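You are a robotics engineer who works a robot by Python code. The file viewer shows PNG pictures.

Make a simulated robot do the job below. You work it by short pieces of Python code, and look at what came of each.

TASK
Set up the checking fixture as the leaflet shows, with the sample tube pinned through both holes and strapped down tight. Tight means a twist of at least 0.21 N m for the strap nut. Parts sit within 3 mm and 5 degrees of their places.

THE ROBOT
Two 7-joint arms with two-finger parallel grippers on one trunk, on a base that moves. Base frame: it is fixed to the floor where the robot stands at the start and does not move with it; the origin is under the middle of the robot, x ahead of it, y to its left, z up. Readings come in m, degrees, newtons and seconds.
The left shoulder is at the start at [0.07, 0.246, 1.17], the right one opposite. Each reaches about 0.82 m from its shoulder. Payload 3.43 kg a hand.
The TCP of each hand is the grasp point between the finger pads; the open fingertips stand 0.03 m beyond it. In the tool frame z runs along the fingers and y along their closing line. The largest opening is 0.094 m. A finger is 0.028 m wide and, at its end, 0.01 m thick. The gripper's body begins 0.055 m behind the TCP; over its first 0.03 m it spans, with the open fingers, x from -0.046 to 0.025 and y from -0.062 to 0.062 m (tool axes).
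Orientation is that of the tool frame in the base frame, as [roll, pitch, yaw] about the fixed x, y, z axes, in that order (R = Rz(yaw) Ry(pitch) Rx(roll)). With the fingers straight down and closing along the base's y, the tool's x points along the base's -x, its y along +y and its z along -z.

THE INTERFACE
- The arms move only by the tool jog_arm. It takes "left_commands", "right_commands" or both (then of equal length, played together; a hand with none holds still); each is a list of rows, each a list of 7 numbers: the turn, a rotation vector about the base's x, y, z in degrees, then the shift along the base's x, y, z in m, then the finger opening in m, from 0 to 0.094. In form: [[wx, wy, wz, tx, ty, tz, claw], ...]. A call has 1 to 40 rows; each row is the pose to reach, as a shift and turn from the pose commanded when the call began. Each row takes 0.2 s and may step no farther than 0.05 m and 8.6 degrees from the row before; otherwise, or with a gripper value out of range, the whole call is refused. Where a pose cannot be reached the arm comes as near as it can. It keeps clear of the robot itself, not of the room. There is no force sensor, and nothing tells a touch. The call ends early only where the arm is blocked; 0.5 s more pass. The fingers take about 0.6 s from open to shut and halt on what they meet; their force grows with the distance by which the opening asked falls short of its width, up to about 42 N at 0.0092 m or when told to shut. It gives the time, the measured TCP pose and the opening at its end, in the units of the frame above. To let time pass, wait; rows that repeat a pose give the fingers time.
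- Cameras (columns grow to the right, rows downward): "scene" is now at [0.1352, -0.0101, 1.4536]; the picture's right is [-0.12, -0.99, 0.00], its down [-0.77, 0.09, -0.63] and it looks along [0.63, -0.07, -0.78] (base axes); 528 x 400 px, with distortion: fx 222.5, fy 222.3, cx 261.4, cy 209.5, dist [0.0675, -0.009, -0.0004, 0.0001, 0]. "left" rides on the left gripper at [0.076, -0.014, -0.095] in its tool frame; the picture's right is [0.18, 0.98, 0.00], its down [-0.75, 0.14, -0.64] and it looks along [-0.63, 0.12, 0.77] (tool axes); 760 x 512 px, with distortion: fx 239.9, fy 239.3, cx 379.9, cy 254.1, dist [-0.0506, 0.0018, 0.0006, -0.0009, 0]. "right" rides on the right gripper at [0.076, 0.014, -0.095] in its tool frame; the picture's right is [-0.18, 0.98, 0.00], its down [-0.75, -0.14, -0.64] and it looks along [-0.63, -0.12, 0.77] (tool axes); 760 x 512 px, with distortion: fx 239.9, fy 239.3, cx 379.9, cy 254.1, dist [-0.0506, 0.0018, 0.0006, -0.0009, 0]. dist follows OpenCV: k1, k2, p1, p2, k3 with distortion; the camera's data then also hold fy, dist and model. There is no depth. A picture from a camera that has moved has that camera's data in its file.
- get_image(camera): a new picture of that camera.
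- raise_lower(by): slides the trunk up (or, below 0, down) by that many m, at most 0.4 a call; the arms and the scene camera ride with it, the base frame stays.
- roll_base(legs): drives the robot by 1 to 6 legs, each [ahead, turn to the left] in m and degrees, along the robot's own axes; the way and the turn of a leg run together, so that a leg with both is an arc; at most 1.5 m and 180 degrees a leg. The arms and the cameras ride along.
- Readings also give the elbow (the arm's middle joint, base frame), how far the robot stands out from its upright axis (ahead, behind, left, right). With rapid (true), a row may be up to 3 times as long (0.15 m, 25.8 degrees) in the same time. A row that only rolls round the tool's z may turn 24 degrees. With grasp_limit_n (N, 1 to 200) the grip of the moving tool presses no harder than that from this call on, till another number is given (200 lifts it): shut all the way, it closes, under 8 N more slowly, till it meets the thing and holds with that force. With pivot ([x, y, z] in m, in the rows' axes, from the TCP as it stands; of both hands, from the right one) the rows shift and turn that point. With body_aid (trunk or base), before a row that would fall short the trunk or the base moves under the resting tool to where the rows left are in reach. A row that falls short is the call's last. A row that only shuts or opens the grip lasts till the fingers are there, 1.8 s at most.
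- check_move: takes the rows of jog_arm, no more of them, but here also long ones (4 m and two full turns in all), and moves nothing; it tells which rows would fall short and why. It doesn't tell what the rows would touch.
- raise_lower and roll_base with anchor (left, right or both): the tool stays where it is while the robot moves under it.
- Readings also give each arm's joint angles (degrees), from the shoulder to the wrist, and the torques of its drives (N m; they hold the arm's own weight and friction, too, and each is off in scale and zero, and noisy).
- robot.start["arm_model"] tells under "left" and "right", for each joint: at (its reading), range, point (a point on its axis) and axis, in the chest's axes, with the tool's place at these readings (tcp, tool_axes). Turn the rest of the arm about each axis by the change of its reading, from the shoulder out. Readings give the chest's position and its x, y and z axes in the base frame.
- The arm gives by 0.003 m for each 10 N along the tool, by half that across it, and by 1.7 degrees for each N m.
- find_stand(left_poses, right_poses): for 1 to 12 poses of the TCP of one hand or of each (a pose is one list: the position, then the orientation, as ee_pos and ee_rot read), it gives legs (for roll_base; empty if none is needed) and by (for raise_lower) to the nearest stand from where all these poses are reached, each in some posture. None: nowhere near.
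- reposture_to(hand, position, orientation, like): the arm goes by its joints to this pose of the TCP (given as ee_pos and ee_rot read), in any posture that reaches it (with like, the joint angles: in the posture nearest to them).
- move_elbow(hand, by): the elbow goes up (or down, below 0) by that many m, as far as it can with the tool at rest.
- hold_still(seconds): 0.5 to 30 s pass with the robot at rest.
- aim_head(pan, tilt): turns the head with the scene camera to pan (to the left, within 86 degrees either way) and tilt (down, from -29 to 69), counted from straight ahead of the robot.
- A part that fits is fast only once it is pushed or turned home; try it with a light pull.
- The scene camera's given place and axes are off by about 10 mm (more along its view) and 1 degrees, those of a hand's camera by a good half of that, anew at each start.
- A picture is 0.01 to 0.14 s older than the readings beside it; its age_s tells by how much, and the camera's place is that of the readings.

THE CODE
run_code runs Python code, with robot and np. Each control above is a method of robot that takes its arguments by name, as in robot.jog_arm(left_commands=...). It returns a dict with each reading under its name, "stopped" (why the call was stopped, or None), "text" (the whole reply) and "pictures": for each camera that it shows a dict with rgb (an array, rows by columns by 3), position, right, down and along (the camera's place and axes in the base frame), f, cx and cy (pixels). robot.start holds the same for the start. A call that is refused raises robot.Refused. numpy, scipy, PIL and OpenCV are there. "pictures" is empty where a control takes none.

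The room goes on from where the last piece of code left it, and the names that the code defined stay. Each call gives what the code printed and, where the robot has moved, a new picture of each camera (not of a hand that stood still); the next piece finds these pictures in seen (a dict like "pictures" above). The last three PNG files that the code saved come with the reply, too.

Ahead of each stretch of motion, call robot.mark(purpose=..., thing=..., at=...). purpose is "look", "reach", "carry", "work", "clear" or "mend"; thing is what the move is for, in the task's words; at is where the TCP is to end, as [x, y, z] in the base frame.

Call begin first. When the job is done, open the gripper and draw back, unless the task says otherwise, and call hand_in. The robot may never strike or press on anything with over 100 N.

Request:
begin()

```text
The code runs in /workdir/runs/start0.
clock: 0.0
left_ee_pos: [0.3252, 0.1513, 1.1585]
left_ee_rot: [180.0, 0.0, -180.0]
left_grip_width: 0.0939
left_joint angles: [141.7, 52.9, 73.0, 128.7, 92.6, 112.0, -144.8]
left_joint torques: [8.77, -2.94, 6.0, -4.08, 0.01, -0.11, 0.06]
left_elbow: [0.199, 0.4587, 1.3193]
right_ee_pos: [0.3774, -0.1948, 1.1625]
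right_ee_rot: [179.9, 0.1, -179.9]
right_grip_width: 0.0939
right_joint angles: [164.0, 46.6, 42.5, 121.2, -13.9, -100.4, 82.0]
right_joint torques: [8.21, -3.69, 5.36, -6.0, -0.06, 0.09, 0.03]
right_elbow: [0.1502, -0.4431, 1.3688]
trunk travel left (down, up): [-0.75, 0.09]
robot x, y, heading: [-0.0005, -0.0006, -0.0]
stands out: [0.431, 0.272, 0.53, 0.52]
chest position: [0.0001, 0.001, 1.1706]
chest axes: [[1.0, 0.0, -0.0001], [0.0, 1.0, 0.0], [0.0001, 0.0, 1.0]]
head pan, tilt: [-6.8, 51.0]
at 0 s; pictures: scene, right, left
```

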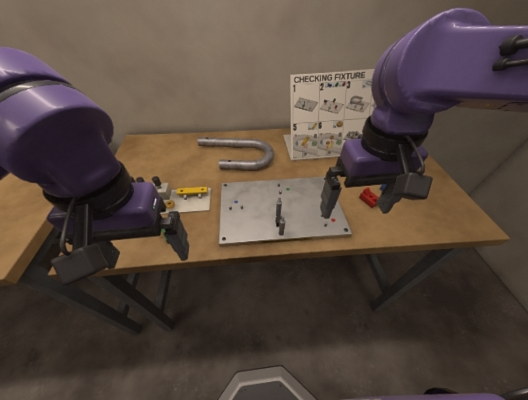

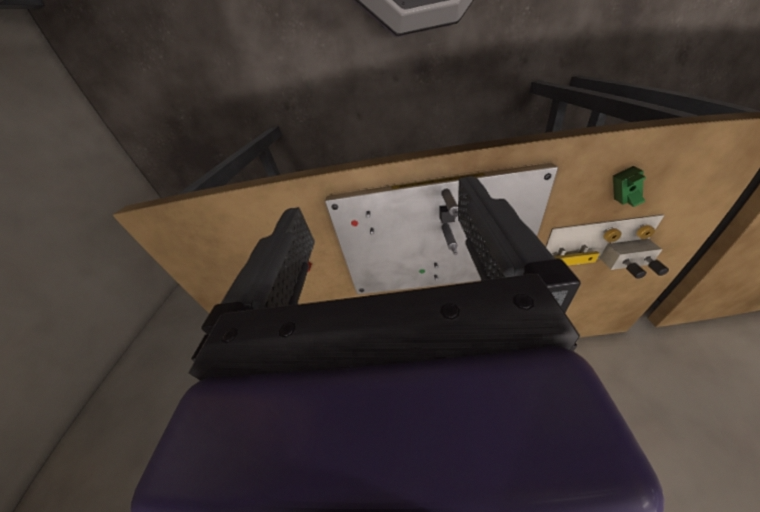

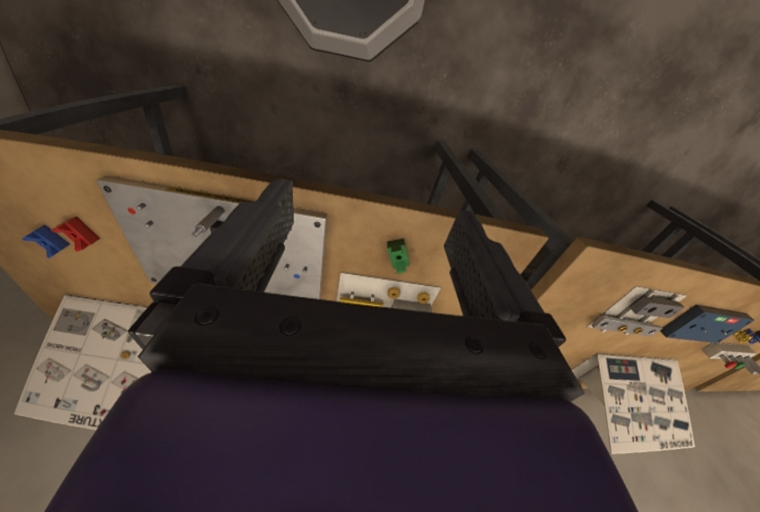

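```python
import numpy as np, cv2, json
from PIL import Image
print(robot.start.keys())
for k,v in robot.start.items():
    if k not in('pictures','text'): print(k,v)
for c,p in robot.start['pictures'].items():
    print(c,{k:v for k,v in p.items() if k!='rgb'})
def crop(p,box,s,name):
    im=p['rgb'] if isinstance(p,dict) else p
    x0,y0,x1,y1=box
    Image.fromarray(im[y0:y1,x0:x1]).resize((int((x1-x0)*s),int((y1-y0)*s)),Image.BICUBIC).save(name)
P=robot.start['pictures']
crop(P['scene'],(130,60,430,260),4,'a.png')
crop(P['right'],(310,140,690,310),3.5,'b.png')
crop(P['left'],(0,160,460,440),3,'c.png')
```

```text
dict_keys(['stopped', 'text', 'clock', 'left_ee_pos', 'left_ee_rot', 'left_grip_width', 'left_joint angles', 'left_joint torques', 'left_elbow', 'right_ee_pos', 'right_ee_rot', 'right_grip_width', 'right_joint angles', 'right_joint torques', 'right_elbow', 'trunk travel left (down, up)', 'robot x, y, heading', 'stands out', 'chest position', 'chest axes', 'head pan, tilt', 'pictures', 'arm_model'])
stopped None
clock 0.0
left_ee_pos [0.3252, 0.1513, 1.1585]
left_ee_rot [180.0, 0.0, -180.0]
left_grip_width 0.0939
left_joint angles [141.7, 52.9, 73.0, 128.7, 92.6, 112.0, -144.8]
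left_joint torques [8.77, -2.94, 6.0, -4.08, 0.01, -0.11, 0.06]
left_elbow [0.199, 0.4587, 1.3193]
right_ee_pos [0.3774, -0.1948, 1.1625]
right_ee_rot [179.9, 0.1, -179.9]
right_grip_width 0.0939
right_joint angles [164.0, 46.6, 42.5, 121.2, -13.9, -100.4, 82.0]
right_joint torques [8.21, -3.69, 5.36, -6.0, -0.06, 0.09, 0.03]
right_elbow [0.1502, -0.4431, 1.3688]
trunk travel left (down, up) [-0.75, 0.09]
robot x, y, heading [-0.0005, -0.0006, -0.0]
stands out [0.431, 0.272, 0.53, 0.52]
chest position [0.0001, 0.001, 1.1706]
chest axes [[1.0, 0.0, -0.0001], [0.0, 1.0, 0.0], [0.0001, 0.0, 1.0]]
head pan, tilt [-6.8, 51.0]
arm_model {'left': {'at': [141.75, 52.93, 73.03, 128.74, 92.62, 111.97, -144.83], 'range': [[-66.0, 170.0], [-23.0, 147.0], [-147.0, 147.0], [2.0, 144.0], [-164.0, 164.0], [-164.0, 164.0], [-172.0, 172.0]], 'point': [[0.0699, 0.1771, 0.0001], [0.0699, 0.2463, 0.0001], [0.1023, 0.3156, 0.0412], [0.1987, 0.4602, 0.1495], [0.254, 0.3664, 0.1715], [0.3254, 0.1506, 0.1784], [0.3253, 0.1506, 0.1234]], 'axis': [[0.0, -1.0, 0.0], [-0.7853, 0.0, 0.6191], [-0.3731, -0.798, -0.4733], [0.607, 0.1759, -0.775], [-0.3138, 0.949, -0.0304], [0.4987, 0.708, 0.5001], [0.0001, 0.0001, 1.0]], 'slides': [False, False, False, False, False, False, False], 'tcp': [0.3253, 0.1506, -0.0116], 'tool_axes': [[-1.0, -0.0002, 0.0001], [-0.0002, 1.0, -0.0001], [-0.0001, -0.0001, -1.0]]}, 'right': {'at': [164.01, 46.63, 42.47, 121.23, -13.93, -100.44, 82.02], 'range': [[-66.0, 170.0], [-23.0, 147.0], [-147.0, 147.0], [2.0, 144.0], [-164.0, 164.0], [-164.0, 164.0], [-172.0, 172.0]], 'point': [[0.0699, -0.1771, 0.0001], [0.0699, -0.2463, 0.0001], [0.0863, -0.3094, 0.0574], [0.1497, -0.443, 0.1992], [0.2342, -0.3715, 0.208], [0.3761, -0.1956, 0.1825], [0.3762, -0.1956, 0.1275]], 'axis': [[0.0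, -1.0, 0.0], [0.9613, 0.0, -0.2753], [0.1891, -0.727, 0.6601], [-0.5015, 0.5065, 0.7014], [0.6239, 0.7734, -0.1123], [0.8585, -0.1183, -0.4989], [0.0016, 0.0013, -1.0]], 'slides': [False, False, False, False, False, False, False], 'tcp': [0.3764, -0.1954, -0.0075], 'tool_axes': [[-1.0, -0.0014, -0.0016], [-0.0014, 1.0, 0.0013], [0.0016, 0.0013, -1.0]]}}
scene {'position': array([ 0.1352, -0.0101,  1.4536]), 'right': array([-0.1179, -0.993 ,  0.    ]), 'down': array([-0.7714,  0.0916, -0.6297]), 'along': array([ 0.6253, -0.0742, -0.7768]), 'f': 222.5, 'cx': 261.4, 'cy': 209.5, 'fy': 222.3, 'dist': array([ 0.0675, -0.009 , -0.0004,  0.0001,  0.    ]), 'model': 'radial', 'age_s': 0.035}
right {'position': array([ 0.2996, -0.1809,  1.2572]), 'right': array([ 0.1833,  0.9831, -0.    ]), 'down': array([ 0.7528, -0.1404,  0.6431]), 'along': array([ 0.6322, -0.1179, -0.7658]), 'f': 239.9, 'cx': 379.9, 'cy': 254.1, 'fy': 239.3, 'dist': array([-0.0506,  0.0018,  0.0006, -0.0009,  0.    ]), 'model': 'radial', 'age_s': 0.045}
left {'position': array([0.2501, 0.1359, 1.2535]), 'right': array([-1.841e-01,  9.829e-01,  9.000e-04]), 'down': array([0.7531, 0.1405, 0.6428]), 'along': array([ 0.6316,  0.119 , -0.7661]), 'f': 239.9, 'cx': 379.9, 'cy': 254.1, 'fy': 239.3, 'dist': array([-0.0506,  0.0018,  0.0006, -0.0009,  0.    ]), 'model': 'radial', 'age_s': 0.043}
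at 0 s; pictures: a.png, b.png, c.png
```

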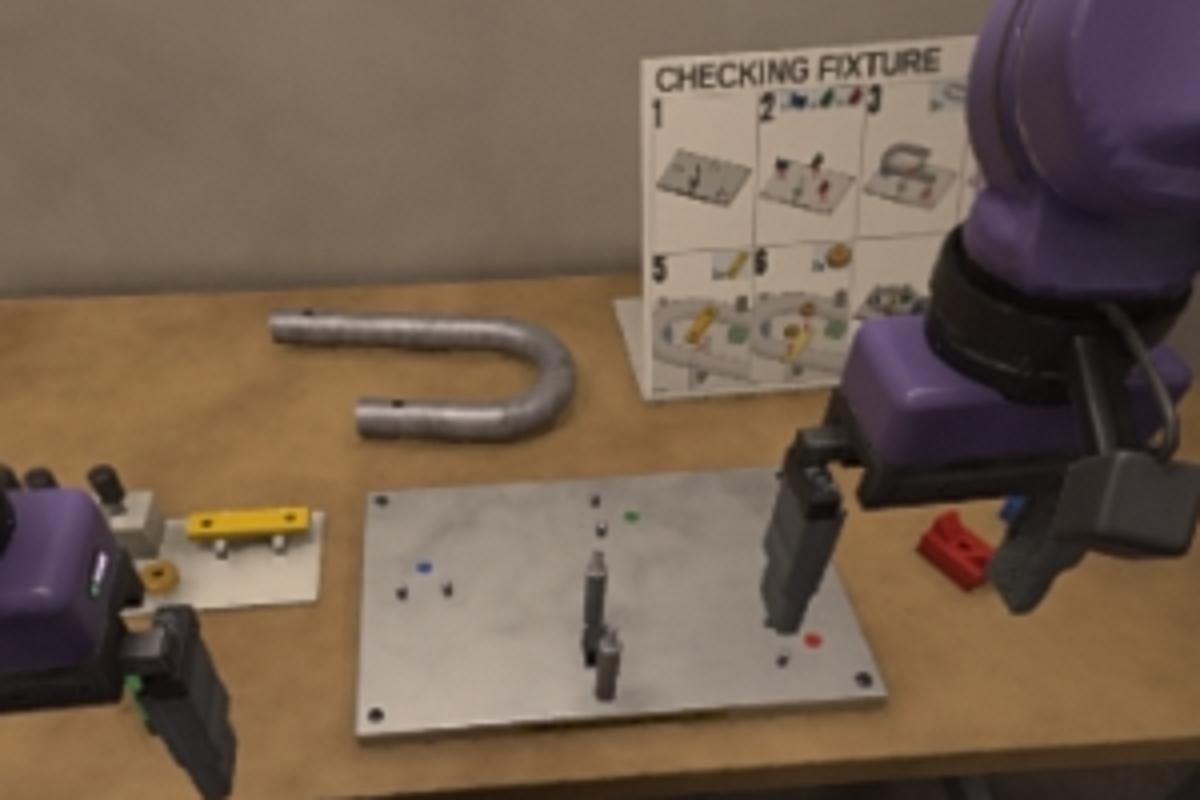

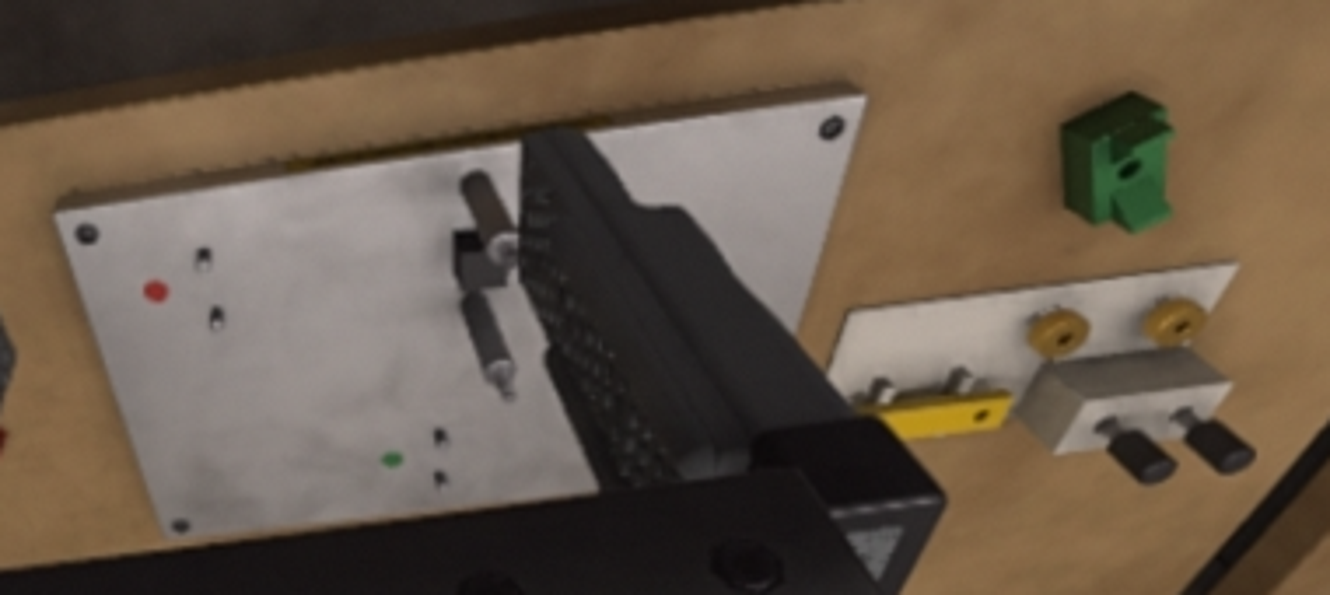

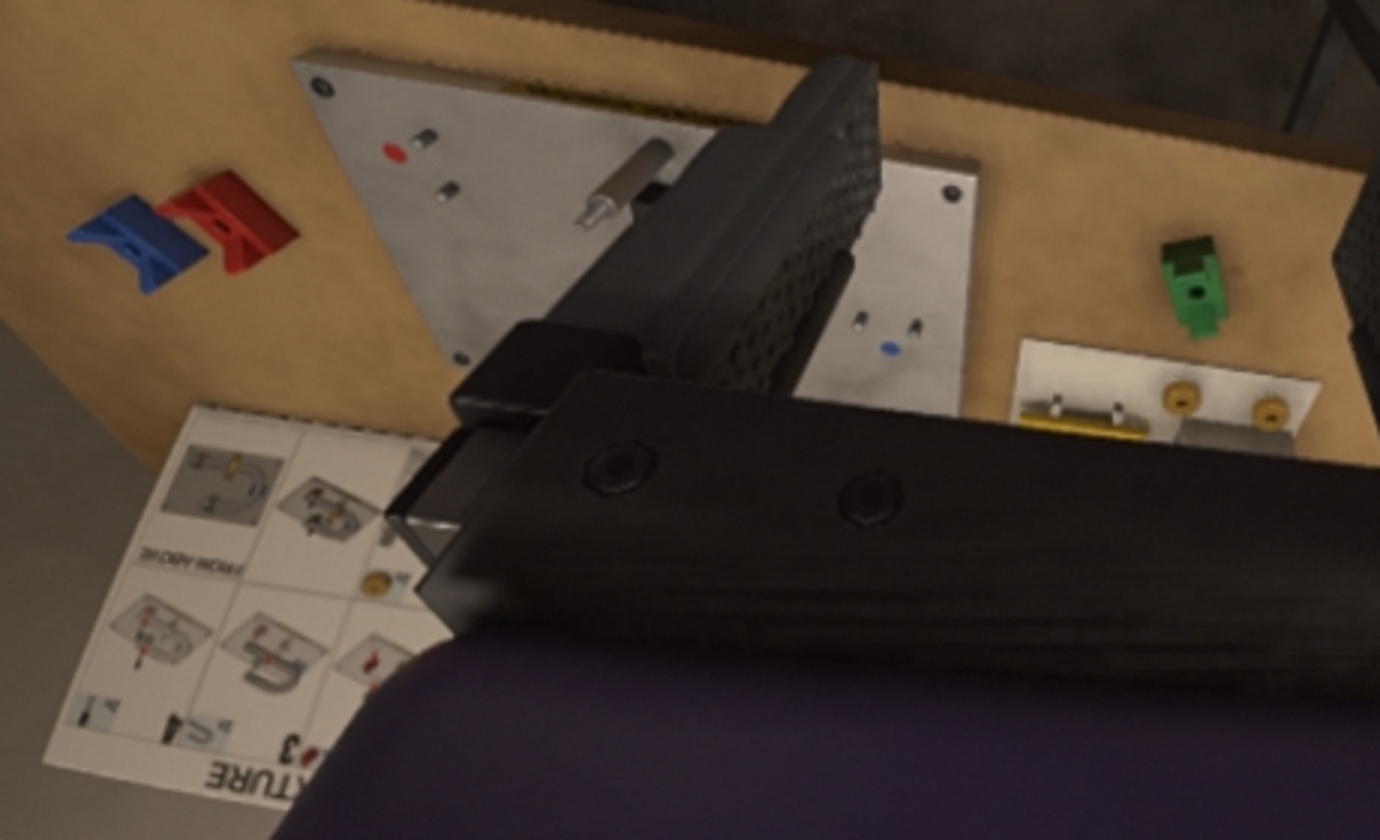

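```python
from scipy.spatial.transform import Rotation as Rot
from scipy.optimize import least_squares
def K(p): return np.array([[p['f'],0,p['cx']],[0,p['fy'],p['cy']],[0,0,1.]])
def Rc(p):
    M=np.array([p['right'],p['down'],p['along']],float).T
    U,_,Vt=np.linalg.svd(M); return U@Vt
def ray(p,uv):
    n=cv2.undistortPointsIter(np.array([[uv]],float),K(p),np.array(p['dist'],float),None,None,(3,50,1e-9))[0,0]
    d=Rc(p)@np.array([n[0],n[1],1.]); return np.array(p['position'],float),d/np.linalg.norm(d)
def onz(p,uv,z):
    o,d=ray(p,uv); return o+d*(z-o[2])/d[2]
def proj(p,X):
    X=np.atleast_2d(np.array(X,float))
    Xc=(X-np.array(p['position']))@Rc(p)
    uv,_=cv2.projectPoints(Xc,np.zeros(3),np.zeros(3),K(p),np.array(p['dist'],float))
    return uv[:,0]
def tri(*obs):
    A=np.zeros((3,3));b=np.zeros(3);rs=[]
    for p,uv in obs:
        o,d=ray(p,uv);M=np.eye(3)-np.outer(d,d);A+=M;b+=M@o;rs.append((o,M))
    X=np.linalg.solve(A,b)
    return X,[float(np.linalg.norm(M@(X-o))) for o,M in rs]
np.set_printoptions(precision=4,suppress=True,linewidth=150)
S=lambda x,y:(130+x/4-.375,60+y/4-.375)
Rr=lambda x,y:(310+x/3.5-.36,140+y/3.5-.36)
L=lambda x,y:(x/3-.33,160+y/3-.33)
s,r,l=P['scene'],P['right'],P['left']
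print('red dot',tri((s,S(813,640)),(r,Rr(156,291)),(l,L(395,153))))
print('green dot',tri((s,S(631,516)),(r,Rr(392,460))))
print('blue dot',tri((s,S(424,567)),(l,L(890,349))))
print('screw near right',tri((s,S(863,680)),(r,Rr(87,234)),(l,L(322,88))))
print('screw near left',tri((s,S(376,715)),(r,Rr(831,127)),(l,L(952,193))))
print('screw far right',tri((r,Rr(180,526)),(l,L(461,358))))
print('green',tri((r,Rr(1130,168)),(l,L(1197,292))))
print('red',tri((s,S(965,546)),(l,L(222,226))))
print('nut1',tri((s,S(160,573)),(r,Rr(1064,338)),(l,L(1181,401))))
print('leaflet br',onz(l,L(195,408),0.75))
def ortho(p,z,xr,yr,res=0.0005):
    xs=np.arange(xr[1],xr[0],-res);ys=np.arange(yr[1],yr[0],-res)
    X,Y=np.meshgrid(xs,ys,indexing='ij')
    pts=np.c_[X.ravel(),Y.ravel(),np.full(X.size,z)]
    uv=proj(p,pts).reshape(X.shape+(2,)).astype(np.float32)
    return cv2.remap(p['rgb'],uv[...,0],uv[...,1],cv2.INTER_CUBIC)
```

```text
red dot (array([ 0.5294, -0.2762,  0.8832]), [0.008207350301906965, 0.005622588057768897, 0.00643113090298152])
green dot (array([ 0.6504, -0.16  ,  0.909 ]), [0.0026863437497574093, 0.0026863437497572818])
blue dot (array([0.655 , 0.0207, 0.8731]), [0.004958403506899904, 0.004958403506899891])
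screw near right (array([ 0.4895, -0.302 ,  0.883 ]), [0.008195894594857872, 0.005436466140099893, 0.006466469318993476])
screw near left (array([0.4999, 0.0641, 0.8814]), [0.0037632202045358694, 0.0048749993785203016, 0.006640969926067206])
screw far right (array([ 0.7119, -0.3009,  0.887 ]), [0.005619455459775653, 0.0056194554597756505])
green (array([0.5478, 0.2303, 0.8826]), [0.0068207430682920124, 0.00682074306829208])
red (array([ 0.6282, -0.4556,  0.8675]), [0.005136002009449713, 0.005136002009449545])
nut1 (array([0.6587, 0.2411, 0.8823]), [0.0039618539348453725, 0.007219112540326385, 0.007801417990385479])
leaflet br [ 1.065  -0.8666  0.75  ]
at 0 s; pictures: none, as the robot has not moved
```

```python
zt=0.865
for n,uv,z in [('leaf BL',S(645,401),zt),('leaf BR?',S(838,386),zt),('tube long end',S(272,326),zt+.013),('tube short end',S(360,420),zt+.013),('bend',S(560,375),zt+.013),('strap',S(248,522),zt+0.02),('pin',S(103,478),zt+0.07),('table front',(300,255),zt),('table back',S(300,290),zt),('base front',(255,367),0.2)]:
    print(n,onz(s,uv,z))
print('leaf BR',onz(l,L(195,408),zt))
print('blue',onz(l,L(132,250),zt+0.02),'red',onz(l,L(222,226),zt+.02))
o,d=ray(s,S(641,58));print(o,d)
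o,d=ray(l,L(45,762));print(o,d)
dn=[180,0,180]
print(robot.find_stand(left_poses=[[0.55,0.23,0.89]+dn,[0.69,-0.14,0.9]+dn,[0.72,0.3,0.93]+dn,[0.88,0.0,0.88,180,0,90],[0.55,-0.25,0.97]+dn,[0.55,-0.13,0.97]+dn],right_poses=[[0.68,-0.52,0.89]+dn,[0.63,0.02,0.9]+dn,[0.88,0.0,0.88,180,0,90],[0.55,-0.25,0.9]+dn]))
Image.fromarray(ortho(s,0.875,(0.4,1.1),(-0.7,0.5),0.001)).save('a.png')
Image.fromarray(ortho(l,0.875,(0.4,1.1),(-0.7,0.5),0.001)).save('b.png')
Image.fromarray(ortho(r,0.875,(0.4,1.1),(-0.7,0.5),0.001)).save('c.png')
```

```text
leaf BL [ 0.8571 -0.2185  0.865 ]
leaf BR? [ 0.8553 -0.4217  0.865 ]
tube long end [1.0135 0.1662 0.878 ]
tube short end [0.8452 0.0721 0.878 ]
bend [ 0.8934 -0.1346  0.878 ]
strap [0.7089 0.1687 0.885 ]
pin [0.7229 0.2742 0.935 ]
table front [ 0.4264 -0.1577  0.865 ]
table back [1.1019 0.1418 0.865 ]
base front [0.2363 0.0071 0.2   ]
leaf BR [ 0.8789 -0.6376  0.865 ]
blue [ 0.6549 -0.5244  0.885 ] red [ 0.6177 -0.4321  0.885 ]
[ 0.1352 -0.0101  1.4536] [ 0.9138 -0.216  -0.344 ]
[0.2501 0.1359 1.2535] [ 0.7038 -0.7012 -0.114 ]
{'stopped': None, 'text': 'legs: None\nby: None', 'legs': None, 'by': None, 'pictures': {}}
at 0 s; pictures: scene, a.png, b.png, c.png
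```

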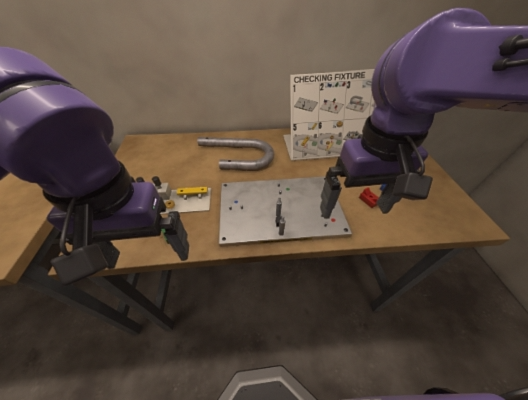

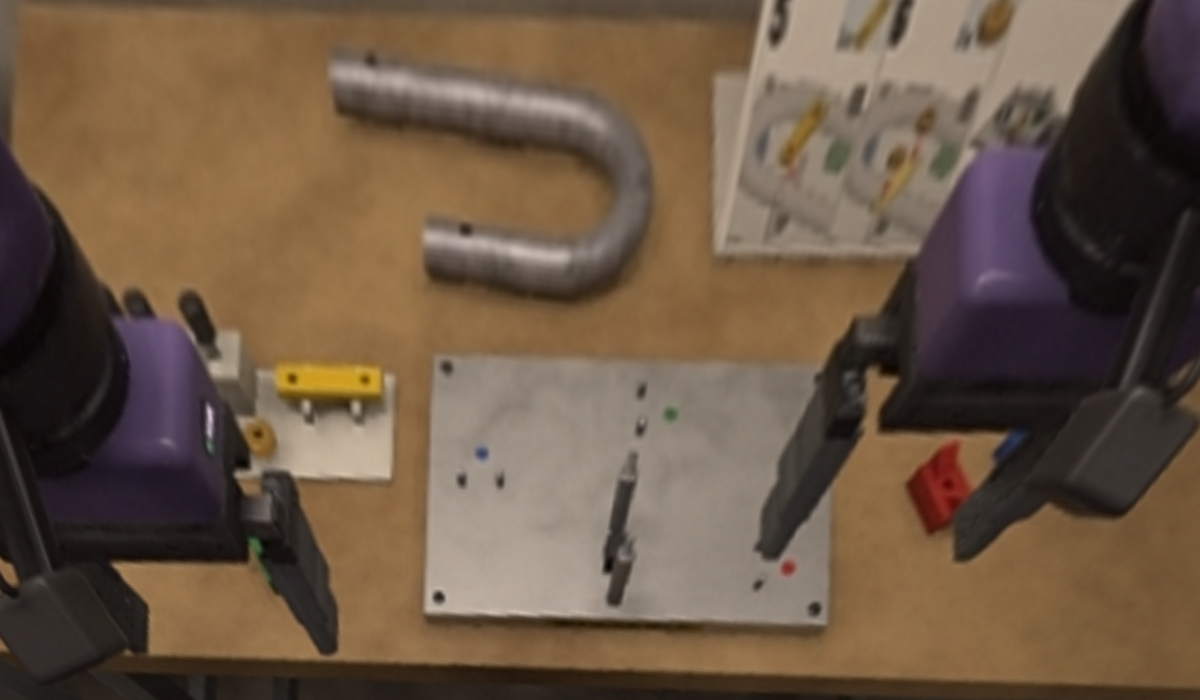

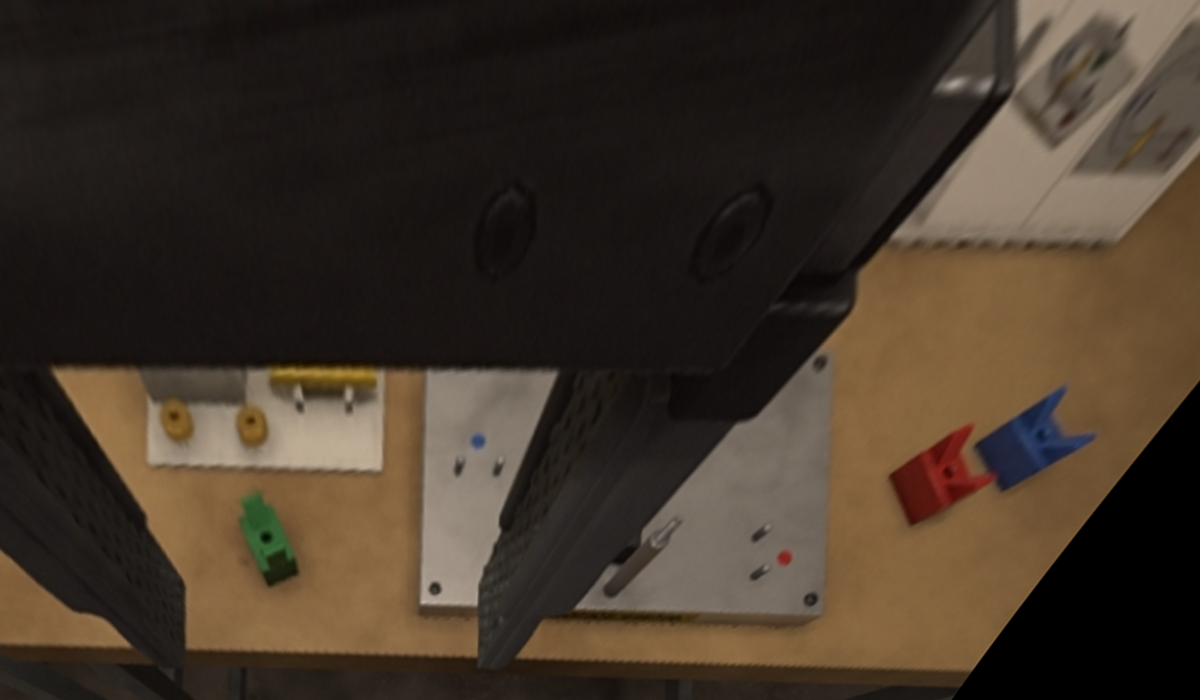

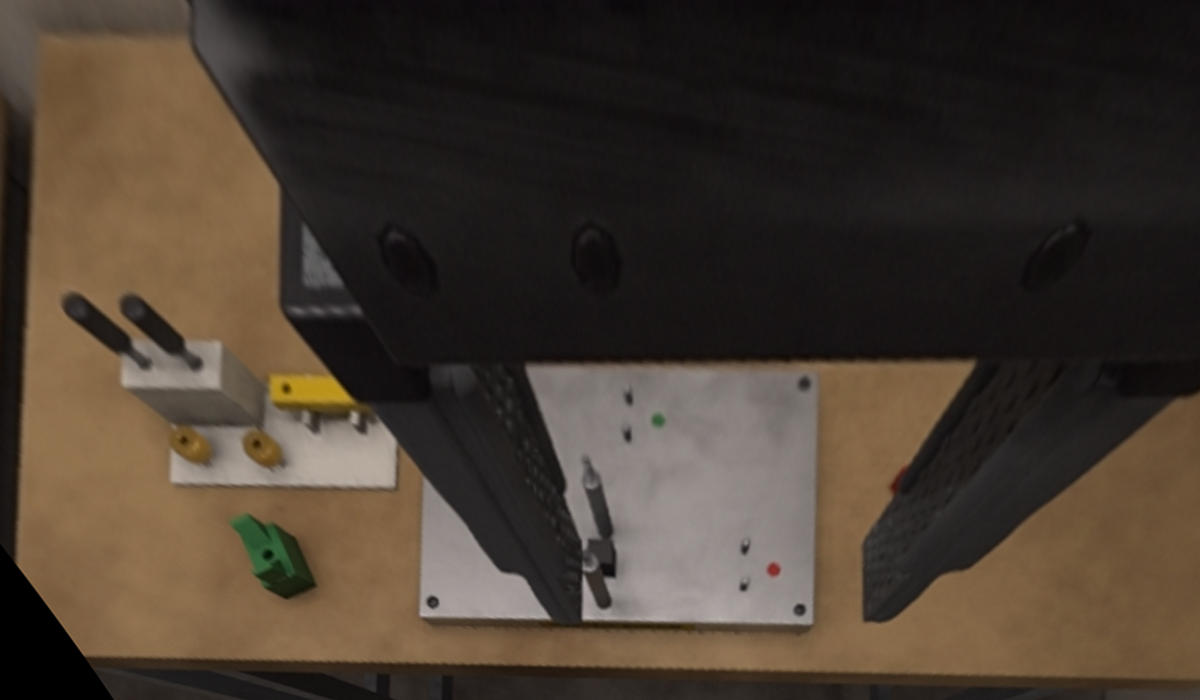

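```python
AM=robot.start['arm_model']
def fk(hand,q,chest=np.array([0,0,1.1706]),full=False):
    m=AM[hand];R=np.eye(3);t=np.zeros(3);pts=[];axs=[]
    for i in range(7):
        a=np.array(m['axis'][i]);a=a/np.linalg.norm(a);p=np.array(m['point'][i])
        pts.append(R@p+t+chest);axs.append(R@a)
        Ri=Rot.from_rotvec(a*np.radians(q[i]-m['at'][i])).as_matrix()
        t=R@(p-Ri@p)+t;R=R@Ri
    T=np.array(m['tool_axes']).T
    pos=R@np.array(m['tcp'])+t+chest
    return (pos,R@T,pts,axs) if full else (pos,R@T)
def Rdown(psi,tilt=0):
    # psi: turn about z from the start orientation; tilt: fingers lean away from the camera side
    return Rot.from_euler('z',psi,degrees=True).as_matrix()@Rot.from_euler('y',-tilt,degrees=True).as_matrix()@np.diag([-1.,1,-1])
def eul(R): return list(Rot.from_matrix(R).as_euler('xyz',degrees=True))
def ik(hand,pos,R,q0,chest):
    rg=np.array(AM[hand]['range']);q=np.array(q0,float)
    for it in range(100):
        p,Rq,pts,axs=fk(hand,q,chest,True)
        e=np.r_[pos-p,0.2*Rot.from_matrix(R@Rq.T).as_rotvec()]
        if np.linalg.norm(e)<1e-4:break
        J=np.array([np.r_[np.cross(a,p-pt),0.2*a] for a,pt in zip(axs,pts)]).T
        dq=J.T@np.linalg.solve(J@J.T+1e-4*np.eye(6),e)
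        dq*=min(1,0.15/np.abs(dq).max())
        q[:6]=np.clip(q[:6]+np.degrees(dq[:6]),rg[:6,0],rg[:6,1]);q[6]+=np.degrees(dq[6])
    return q,np.linalg.norm(e),pts[3]
for bx in (0.2,0.24):
  ch=np.array([bx,0,1.1706]);print('base',bx)
  for hand,lst in dict(left=[('green',(0.55,0.23,.89),20),('gdst',(0.69,-0.14,.9),0),('pin',(0.72,0.3,.94),0),('pdst',(0.53,-0.25,.99),0),('tube',(0.835,-0.02,.885),0),('tdst',(0.69,-0.085,.93),0),('nut',(0.5,-0.11,.96),0)],right=[('blue',(0.64,-0.5,.89),0),('bdst',(0.62,0.02,.9),0),('rdst',(0.53,-0.25,.9),0),('tube',(0.835,-0.02,.885),0),('tdst',(0.69,-0.085,.93),0),('nut',(0.5,-0.11,.96),0)]).items():
    for n,p,psi in lst:
        q,e,el=ik(hand,np.array(p),Rdown(psi),AM[hand]['at'],ch)
        print(hand,n,np.round(q),round(e,4),el)
```

```text
base 0.2
left green [ 115.   66.   46.  135.   59.   81. -116.] 0.0 [0.4024 0.5025 1.2091]
left gdst [  97.  -15.   64.   57.   87.   84. -137.] 0.0 [0.5419 0.1446 1.189 ]
left pin [ 114.   55.   53.   98.   77.   85. -168.] 0.0001 [0.4476 0.4689 1.23  ]
left pdst [ 100.  -23.   84.   65.   71.  101. -120.] 0.0476 [0.5218 0.1061 1.2101]
left tube [  85.  -18.   56.   15.   93.   92. -176.] 0.0044 [0.525  0.1154 1.1212]
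left tdst [ 103.   -3.   66.   73.   86.   84. -134.] 0.0 [0.5534 0.2045 1.2211]
left nut [ 113.   -4.   72.  106.   87.   78. -100.] 0.0 [0.5372 0.1991 1.2755]
right blue [145.  79.  14.  97. -61. -80.  33.] 0.0 [ 0.33   -0.5289  1.2055]
right bdst [120.   1.  48. 100. -44. -57.  91.] 0.0 [ 0.5307 -0.2275  1.2986]
right rdst [139.  63.  21. 140. -75. -71.  85.] 0.0 [ 0.3824 -0.4997  1.2591]
right tube [ 92.  -9.  50.  32. -29. -85.  59.] 0.0001 [ 0.5533 -0.1808  1.1621]
right tdst [121.  18.  45.  99. -43. -65.  77.] 0.0 [ 0.5229 -0.3171  1.2958]
right nut [142.  28.  43. 141. -53. -56. 100.] 0.0 [ 0.4517 -0.3624  1.3661]
base 0.24
left green [ 116.   72.   42.  143.   53.   83. -113.] 0.0 [0.4187 0.5146 1.2003]
left gdst [  99.  -12.   65.   69.   86.   81. -127.] 0.0001 [0.5856 0.1587 1.2023]
left pin [ 118.   61.   51.  108.   73.   86. -164.] 0.0 [0.4602 0.4887 1.228 ]
left pdst [ 101.  -23.   84.   72.   72.  100. -112.] 0.0474 [0.5606 0.1061 1.2172]
left tube [  92.   -5.   63.   47.   87.   85. -158.] 0.0 [0.5967 0.1973 1.1684]
left tdst [ 105.   -1.   66.   83.   85.   82. -126.] 0.0 [0.5928 0.2163 1.2317]
left nut [115.  -6.  74. 111.  87.  77. -93.] 0.0 [0.5723 0.1897 1.2829]
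right blue [ 168.  120.   18.  106.  -73. -126.   49.] 0.0 [ 0.3081 -0.5008  1.0296]
right bdst [124.  -0.  48. 108. -46. -53.  96.] 0.0001 [ 0.5617 -0.2227  1.3147]
right rdst [146.  71.  13. 144. -79. -76.  89.] 0.031 [ 0.3899 -0.5179  1.2382]
right tube [101.  -1.  49.  56. -34. -76.  66.] 0.0 [ 0.5977 -0.2191  1.2044]
right tdst [124.  20.  44. 108. -46. -62.  82.] 0.0001 [ 0.5527 -0.325   1.3105]
right nut [145.  26.  44. 144. -55. -53. 106.] 0.0331 [ 0.481  -0.3562  1.3789]
at 0 s; pictures: none, as the robot has not moved
```

```python
def pose(p,psi,tilt=0): return [float(v) for v in list(p)+eul(Rdown(psi,tilt))]
T=dict(left=[('green',(0.55,0.23,.89),20),('gdst',(0.69,-0.14,.9),0),('pin',(0.72,0.3,.94),0),('pdst',(0.53,-0.25,.99),-40),('tube',(0.835,-0.02,.885),90),('tdst',(0.69,-0.085,.93),-90),('nut',(0.5,-0.11,.96),0)],right=[('blue',(0.64,-0.5,.89),0),('bdst',(0.62,0.02,.9),90),('rdst',(0.53,-0.25,.9),0),('tube',(0.835,-0.02,.885),90),('tdst',(0.69,-0.085,.93),-90),('nut',(0.5,-0.11,.96),0)])
for hand,lst in T.items():
    for n,p,psi in lst:
        res=robot.find_stand(**{hand+'_poses':[pose(np.array(p)-[0.2,0,0],psi)]})
        print(hand,n,res['legs'],res['by'])
res=robot.find_stand(left_poses=[pose(p,psi) for n,p,psi in T['left']],right_poses=[pose(p,psi) for n,p,psi in T['right'][:3]]);print(res['text'])
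res=robot.find_stand(left_poses=[pose(p,psi) for n,p,psi in T['left'] if n not in('tube',)],right_poses=[pose(p,psi) for n,p,psi in T['right']]);print(res['text'])
```

```text
left green [] 0.0
left gdst [[0.0, -45.0], [0.1061, 0.0], [0.0, 45.0]] 0.0
left pin [] 0.0
left pdst [[0.0, -45.0], [0.1061, 0.0], [0.0, 45.0]] 0.0
left tube [[0.15, 0.0]] 0.0
left tdst [[0.075, 0.0]] 0.0
left nut [] 0.0
right blue [] 0.0
right bdst [] 0.0
right rdst [] 0.0
right tube [[0.15, 0.0]] 0.0
right tdst [] 0.0
right nut [] 0.0
legs: [[0.0, -18.4], [0.2372, 0.0], [0.0, 18.4]]
by: 0.0
legs: None
by: None
at 0 s; pictures: scene
```

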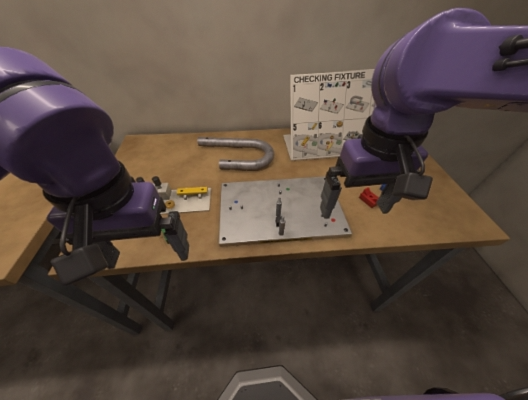

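```python
LOG=[]
def keep(res,tag):
    LOG.append((tag,res));return res
def brief(res):
    for k in ['stopped','clock','left_ee_pos','left_ee_rot','left_grip_width','left_joint angles','left_joint torques','right_ee_pos','right_ee_rot','right_grip_width','right_joint angles','right_joint torques','robot x, y, heading','chest position']:
        if k in res: print(k,res[k])
robot.mark(purpose='reach',thing='checking fixture',at=[0.60,-0.27,1.16])
res=keep(robot.roll_base(legs=[[0.12,-37],[0.12,37]]),'base');print(res['text'])
```

```text
clock: 4.1
left_ee_pos: [0.5484, 0.0771, 1.1596]
left_ee_rot: [-180.0, 0.0, -179.9]
left_grip_width: 0.0939
left_joint angles: [141.7, 52.9, 73.0, 128.7, 92.6, 112.0, -144.8]
left_joint torques: [7.94, -3.39, 5.77, -4.37, -0.08, -0.18, 0.06]
left_elbow: [0.4222, 0.3842, 1.3192]
right_ee_pos: [0.6006, -0.2697, 1.1626]
right_ee_rot: [179.9, 0.1, -179.7]
right_grip_width: 0.0939
right_joint angles: [164.0, 46.5, 42.4, 121.3, -14.0, -100.2, 81.9]
right_joint torques: [8.58, -3.15, 5.4, -5.67, -0.13, 0.21, 0.02]
right_elbow: [0.3768, -0.5174, 1.3708]
trunk travel left (down, up): [-0.75, 0.09]
robot x, y, heading: [0.2253, -0.0772, 0.3]
stands out: [0.43, 0.272, 0.529, 0.521]
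chest position: [0.2232, -0.0756, 1.1694]
chest axes: [[1.0, 0.0034, 0.0008], [-0.0034, 1.0, 0.0007], [-0.0008, -0.0007, 1.0]]
head pan, tilt: [-6.8, 51.0]
at 4 s; pictures: scene, right, left
```

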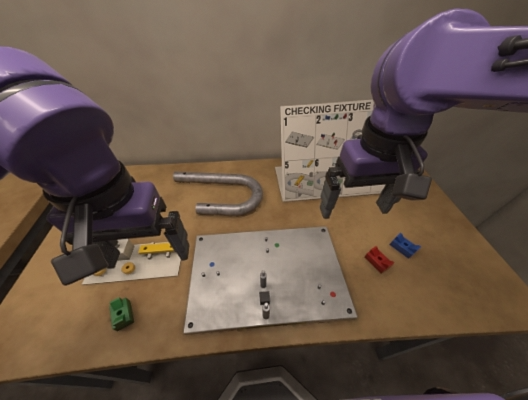

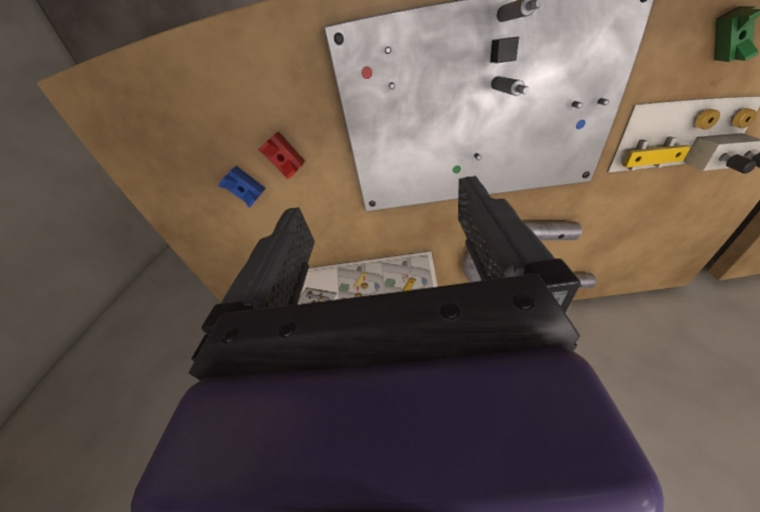

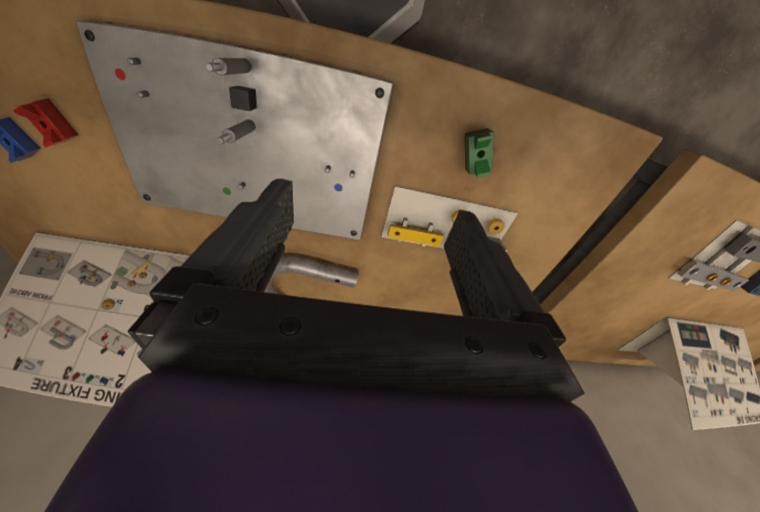

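```python
def snap(cam,n=4):
    ps=[robot.get_image(camera=cam)['pictures'][cam] for _ in range(n)]
    p=dict(ps[-1]);p['rgb']=np.mean([q['rgb'].astype(float) for q in ps],0).round().astype(np.uint8)
    return p
V={}
for c in ('scene','left','right'):
    V['s0_'+c]=P[c]
    V['s1_'+c]=snap(c,6);print(c,V['s1_'+c]['position'],seen[c]['position'])
def virt(p,target,fov,size=(1200,900),up=(0,0,1)):
    o=np.array(p['position']);z=np.array(target)-o;z/=np.linalg.norm(z)
    x=np.cross(z,up);x/=np.linalg.norm(x);y=np.cross(z,x)
    f=size[0]/2/np.tan(np.radians(fov/2))
    u,v=np.meshgrid(np.arange(size[0])-size[0]/2,np.arange(size[1])-size[1]/2)
    D=o+(u[...,None]*x+v[...,None]*y)/f+z
    uv=proj(p,D.reshape(-1,3)).reshape(size[1],size[0],2).astype(np.float32)
    return cv2.remap(p['rgb'],uv[...,0],uv[...,1],cv2.INTER_CUBIC)
Image.fromarray(virt(V['s1_left'],(0.9,-0.42,1.0),45)).save('a.png')
crop(V['s1_scene'],(70,90,440,345),3.6,'b.png')
crop(V['s1_right'],(200,0,760,320),2.6,'c.png')
```

```text
scene [ 0.3577 -0.0854  1.4538] [ 0.3577 -0.0854  1.4538]
left [0.4734 0.06   1.254 ] [0.4734 0.06   1.254 ]
right [ 0.5235 -0.2557  1.2559] [ 0.5235 -0.2557  1.2559]
at 4 s; pictures: a.png, b.png, c.png
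```

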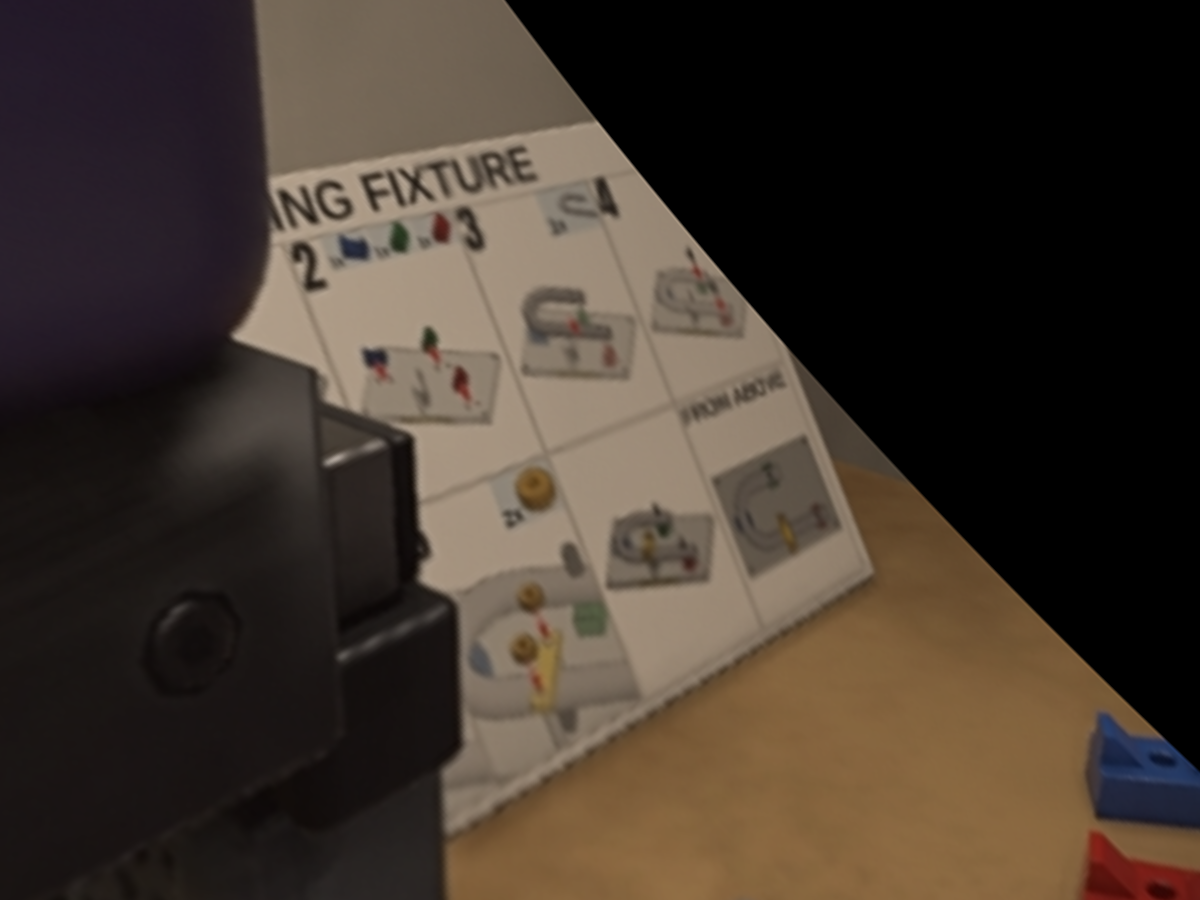

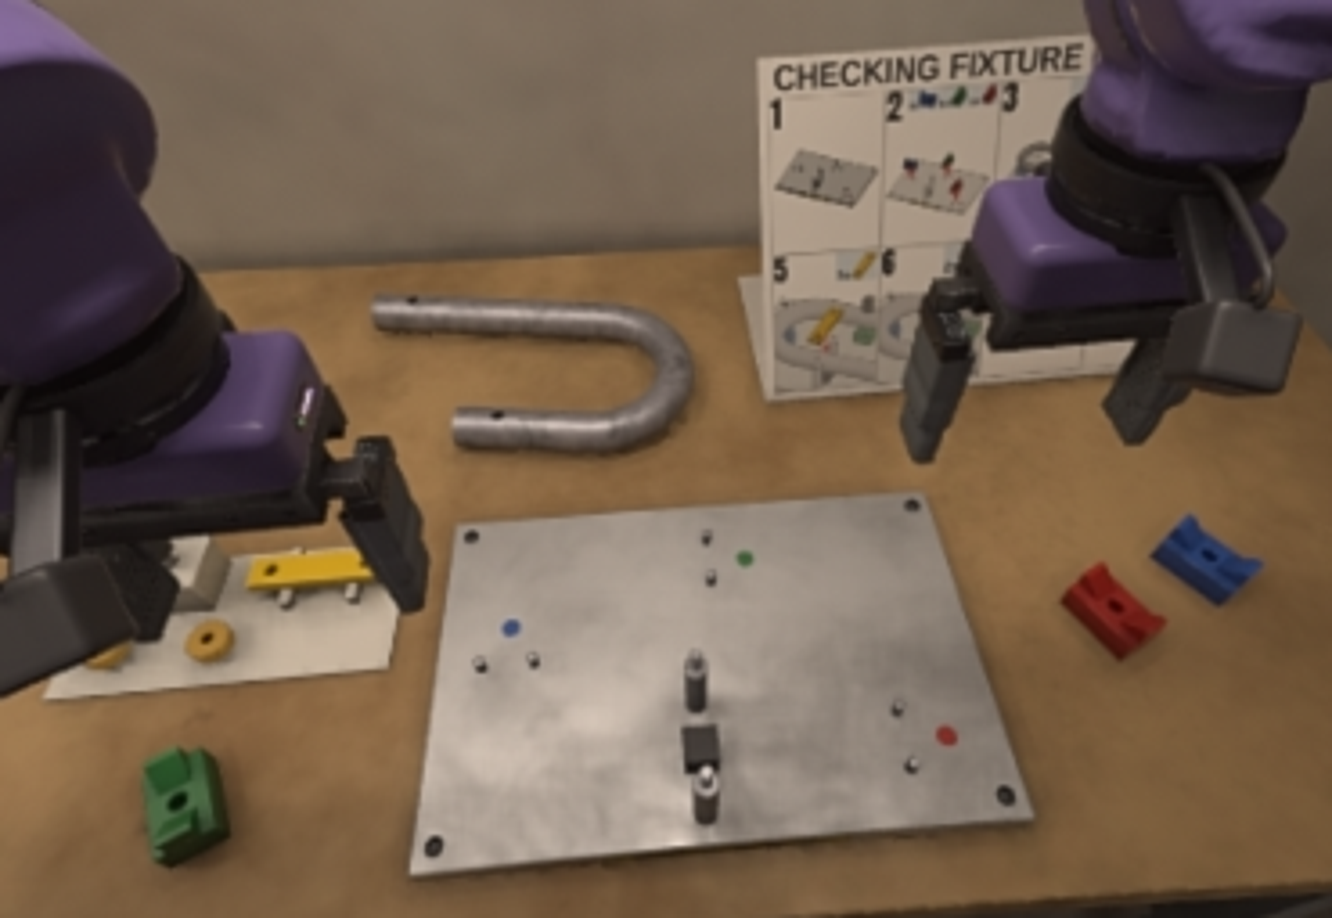

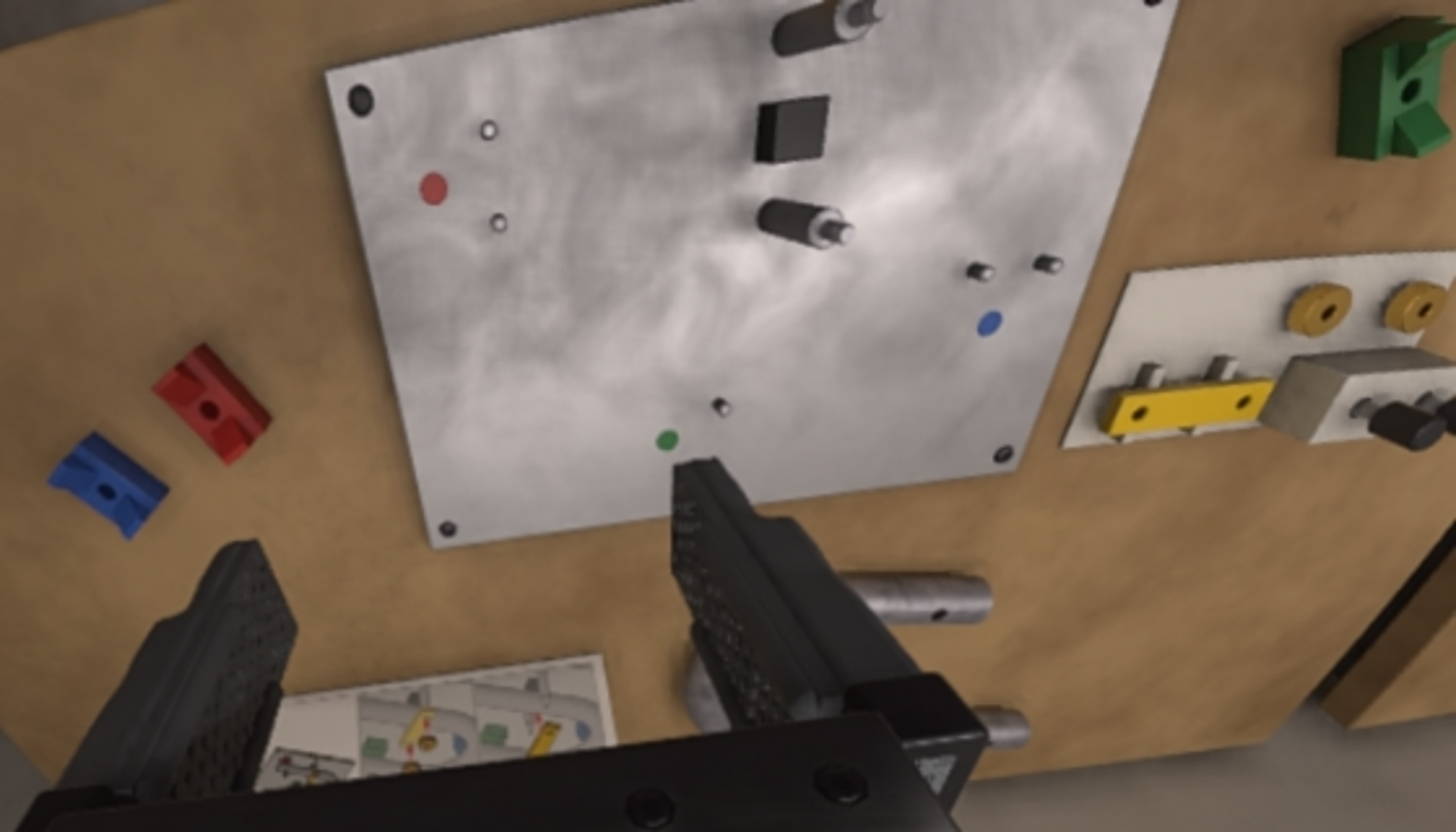

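```python
def blob(p,uv,kind,rad=6,it=3):
    im=p['rgb'].astype(float);u,v=uv
    for _ in range(it):
        x0,y0=int(round(u))-rad-2,int(round(v))-rad-2
        if x0<0 or y0<0 or x0+2*rad+5>im.shape[1] or y0+2*rad+5>im.shape[0]: return None
        w=im[y0:y0+2*rad+5,x0:x0+2*rad+5]
        yy,xx=np.mgrid[y0:y0+2*rad+5,x0:x0+2*rad+5]
        rr=np.hypot(xx-u,yy-v)
        bg=np.median(w[(rr>rad)&(rr<rad+2)],0)
        if kind=='dark': d=(bg.mean()-w.mean(2))
        else:
            n=w/(w.sum(2,keepdims=True)+1);nb=bg/(bg.sum()+1)
            d=np.linalg.norm(w-bg,axis=2)
        d=np.clip(d,0,None)*(rr<=rad);m=np.percentile(d[rr<=rad],97)
        d=np.clip((d-0.35*m)/(0.3*m+1e-9),0,1)
        u,v=(d*xx).sum()/d.sum(),(d*yy).sum()/d.sum()
    return (u,v)
OBS={}
def cv_(x0,y0,s): return lambda x,y:(x0+(x+.5)/s-.5,y0+(y+.5)/s-.5)
S1=cv_(70,90,3.6);R1=cv_(200,0,2.6)
raw={'s0_scene':dict(red=S(813,640),green=S(631,516),blue=S(424,567),sNR=S(863,680),sNL=S(376,715),sFL=S(381,501)),
's0_right':dict(red=Rr(156,291),green=Rr(392,460),sNR=Rr(87,234),sNL=Rr(831,127),sFR=Rr(180,526)),
's0_left':dict(red=L(395,153),blue=L(890,349),sNR=L(322,88),sNL=L(952,193),sFR=L(461,358)),
's1_scene':dict(red=S1(946,735),green=S1(744,558),blue=S1(511,627),sNR=S1(1005,795),sNL=S1(433,846),sFL=S1(471,537),sFR=S1(911,505)),
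's1_right':dict(red=R1(433,188),green=R1(667,440),blue=R1(989,323),sNR=R1(360,100),sFR=R1(448,528),sFL=R1(1003,454)),
's1_left':dict(red=(120.5,74),green=(226.5,190.5),blue=(338,187.5),sNR=(89,35),sNL=(379.5,92.5),sFR=(146.5,197),sFL=(353.5,233))}
for vn,d in raw.items():
    OBS[vn]={}
    for k,uv in d.items():
        rad=4 if 'scene' in vn or vn.startswith('s0') else 7
        if k in('sFR','sFL') : rad=min(rad,4)
        b=blob(V[vn],uv,'dark' if k[0]=='s' else 'col',rad)
        OBS[vn][k]=b;print(vn,k,np.round(uv,1),np.round(np.array(b)-uv,2))
crop(V['s1_left'],(0,0,400,260),3.5,'a.png')
crop(V['s1_left'],(260,100,540,300),5,'b.png')
crop(V['s1_right'],(205,120,325,220),10,'c.png')
```

```text
s0_scene red [332.9 219.6] [-0.21  0.13]
s0_scene green [287.4 188.6] [0.03 0.05]
s0_scene blue [235.6 201.4] [-0.02  0.09]
s0_scene sNR [345.4 229.6] [ 0.24 -0.21]
s0_scene sNL [223.6 238.4] [-0.13 -0.1 ]
s0_scene sFL [224.9 184.9] [ 0.09 -0.27]
s0_right red [354.2 222.8] [-0.15 -0.  ]
s0_right green [421.6 271.1] [-0.04 -0.23]
s0_right sNR [334.5 206.5] [-0.16  0.08]
s0_right sNL [547.1 175.9] [0.09 0.28]
s0_right sFR [361.1 289.9] [ 0.11 -0.02]
s0_left red [131.3 210.7] [-0.21 -0.04]
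s0_left blue [296.3 276. ] [ 0.06 -0.19]
s0_left sNR [107. 189.] [-0.03 -0.22]
s0_left sNL [317. 224.] [-0.19  0.16]
s0_left sFR [153.3 279. ] [-0.04  0.35]
s1_scene red [332.4 293.8] [0.13 0.19]
s1_scene green [276.3 244.6] [0.19 0.01]
s1_scene blue [211.6 263.8] [-0.03  0.13]
s1_scene sNR [348.8 310.5] [0.19 0.09]
s1_scene sNL [189.9 324.6] [0.14 0.1 ]
s1_scene sFL [200.5 238.8] [-0.03 -0.14]
s1_scene sFR [322.7 229.9] [0.24 0.07]
s1_right red [366.2  72. ] [0.1  0.21]
s1_right green [456.2 168.9] [0.16 0.09]
s1_right blue [580.1 123.9] [-0.02  0.07]
s1_right sNR [338.2  38.2] [0.13 0.16]
s1_right sFR [372.  202.8] [-0.23  0.43]
s1_right sFL [585.5 174.3] [-0.03  0.13]
s1_left red [120.5  74. ] [-0.7  -0.22]
s1_left green [226.5 190.5] [-0.04  0.3 ]
s1_left blue [338.  187.5] [-0.15 -0.42]
s1_left sNR [89 35] [0.05 0.02]
s1_left sNL [379.5  92.5] [-0.34 -0.12]
s1_left sFR [146.5 197. ] [-0.29 -0.09]
s1_left sFL [353.5 233. ] [-0.26 -0.16]
at 4 s; pictures: a.png, b.png, c.png
```

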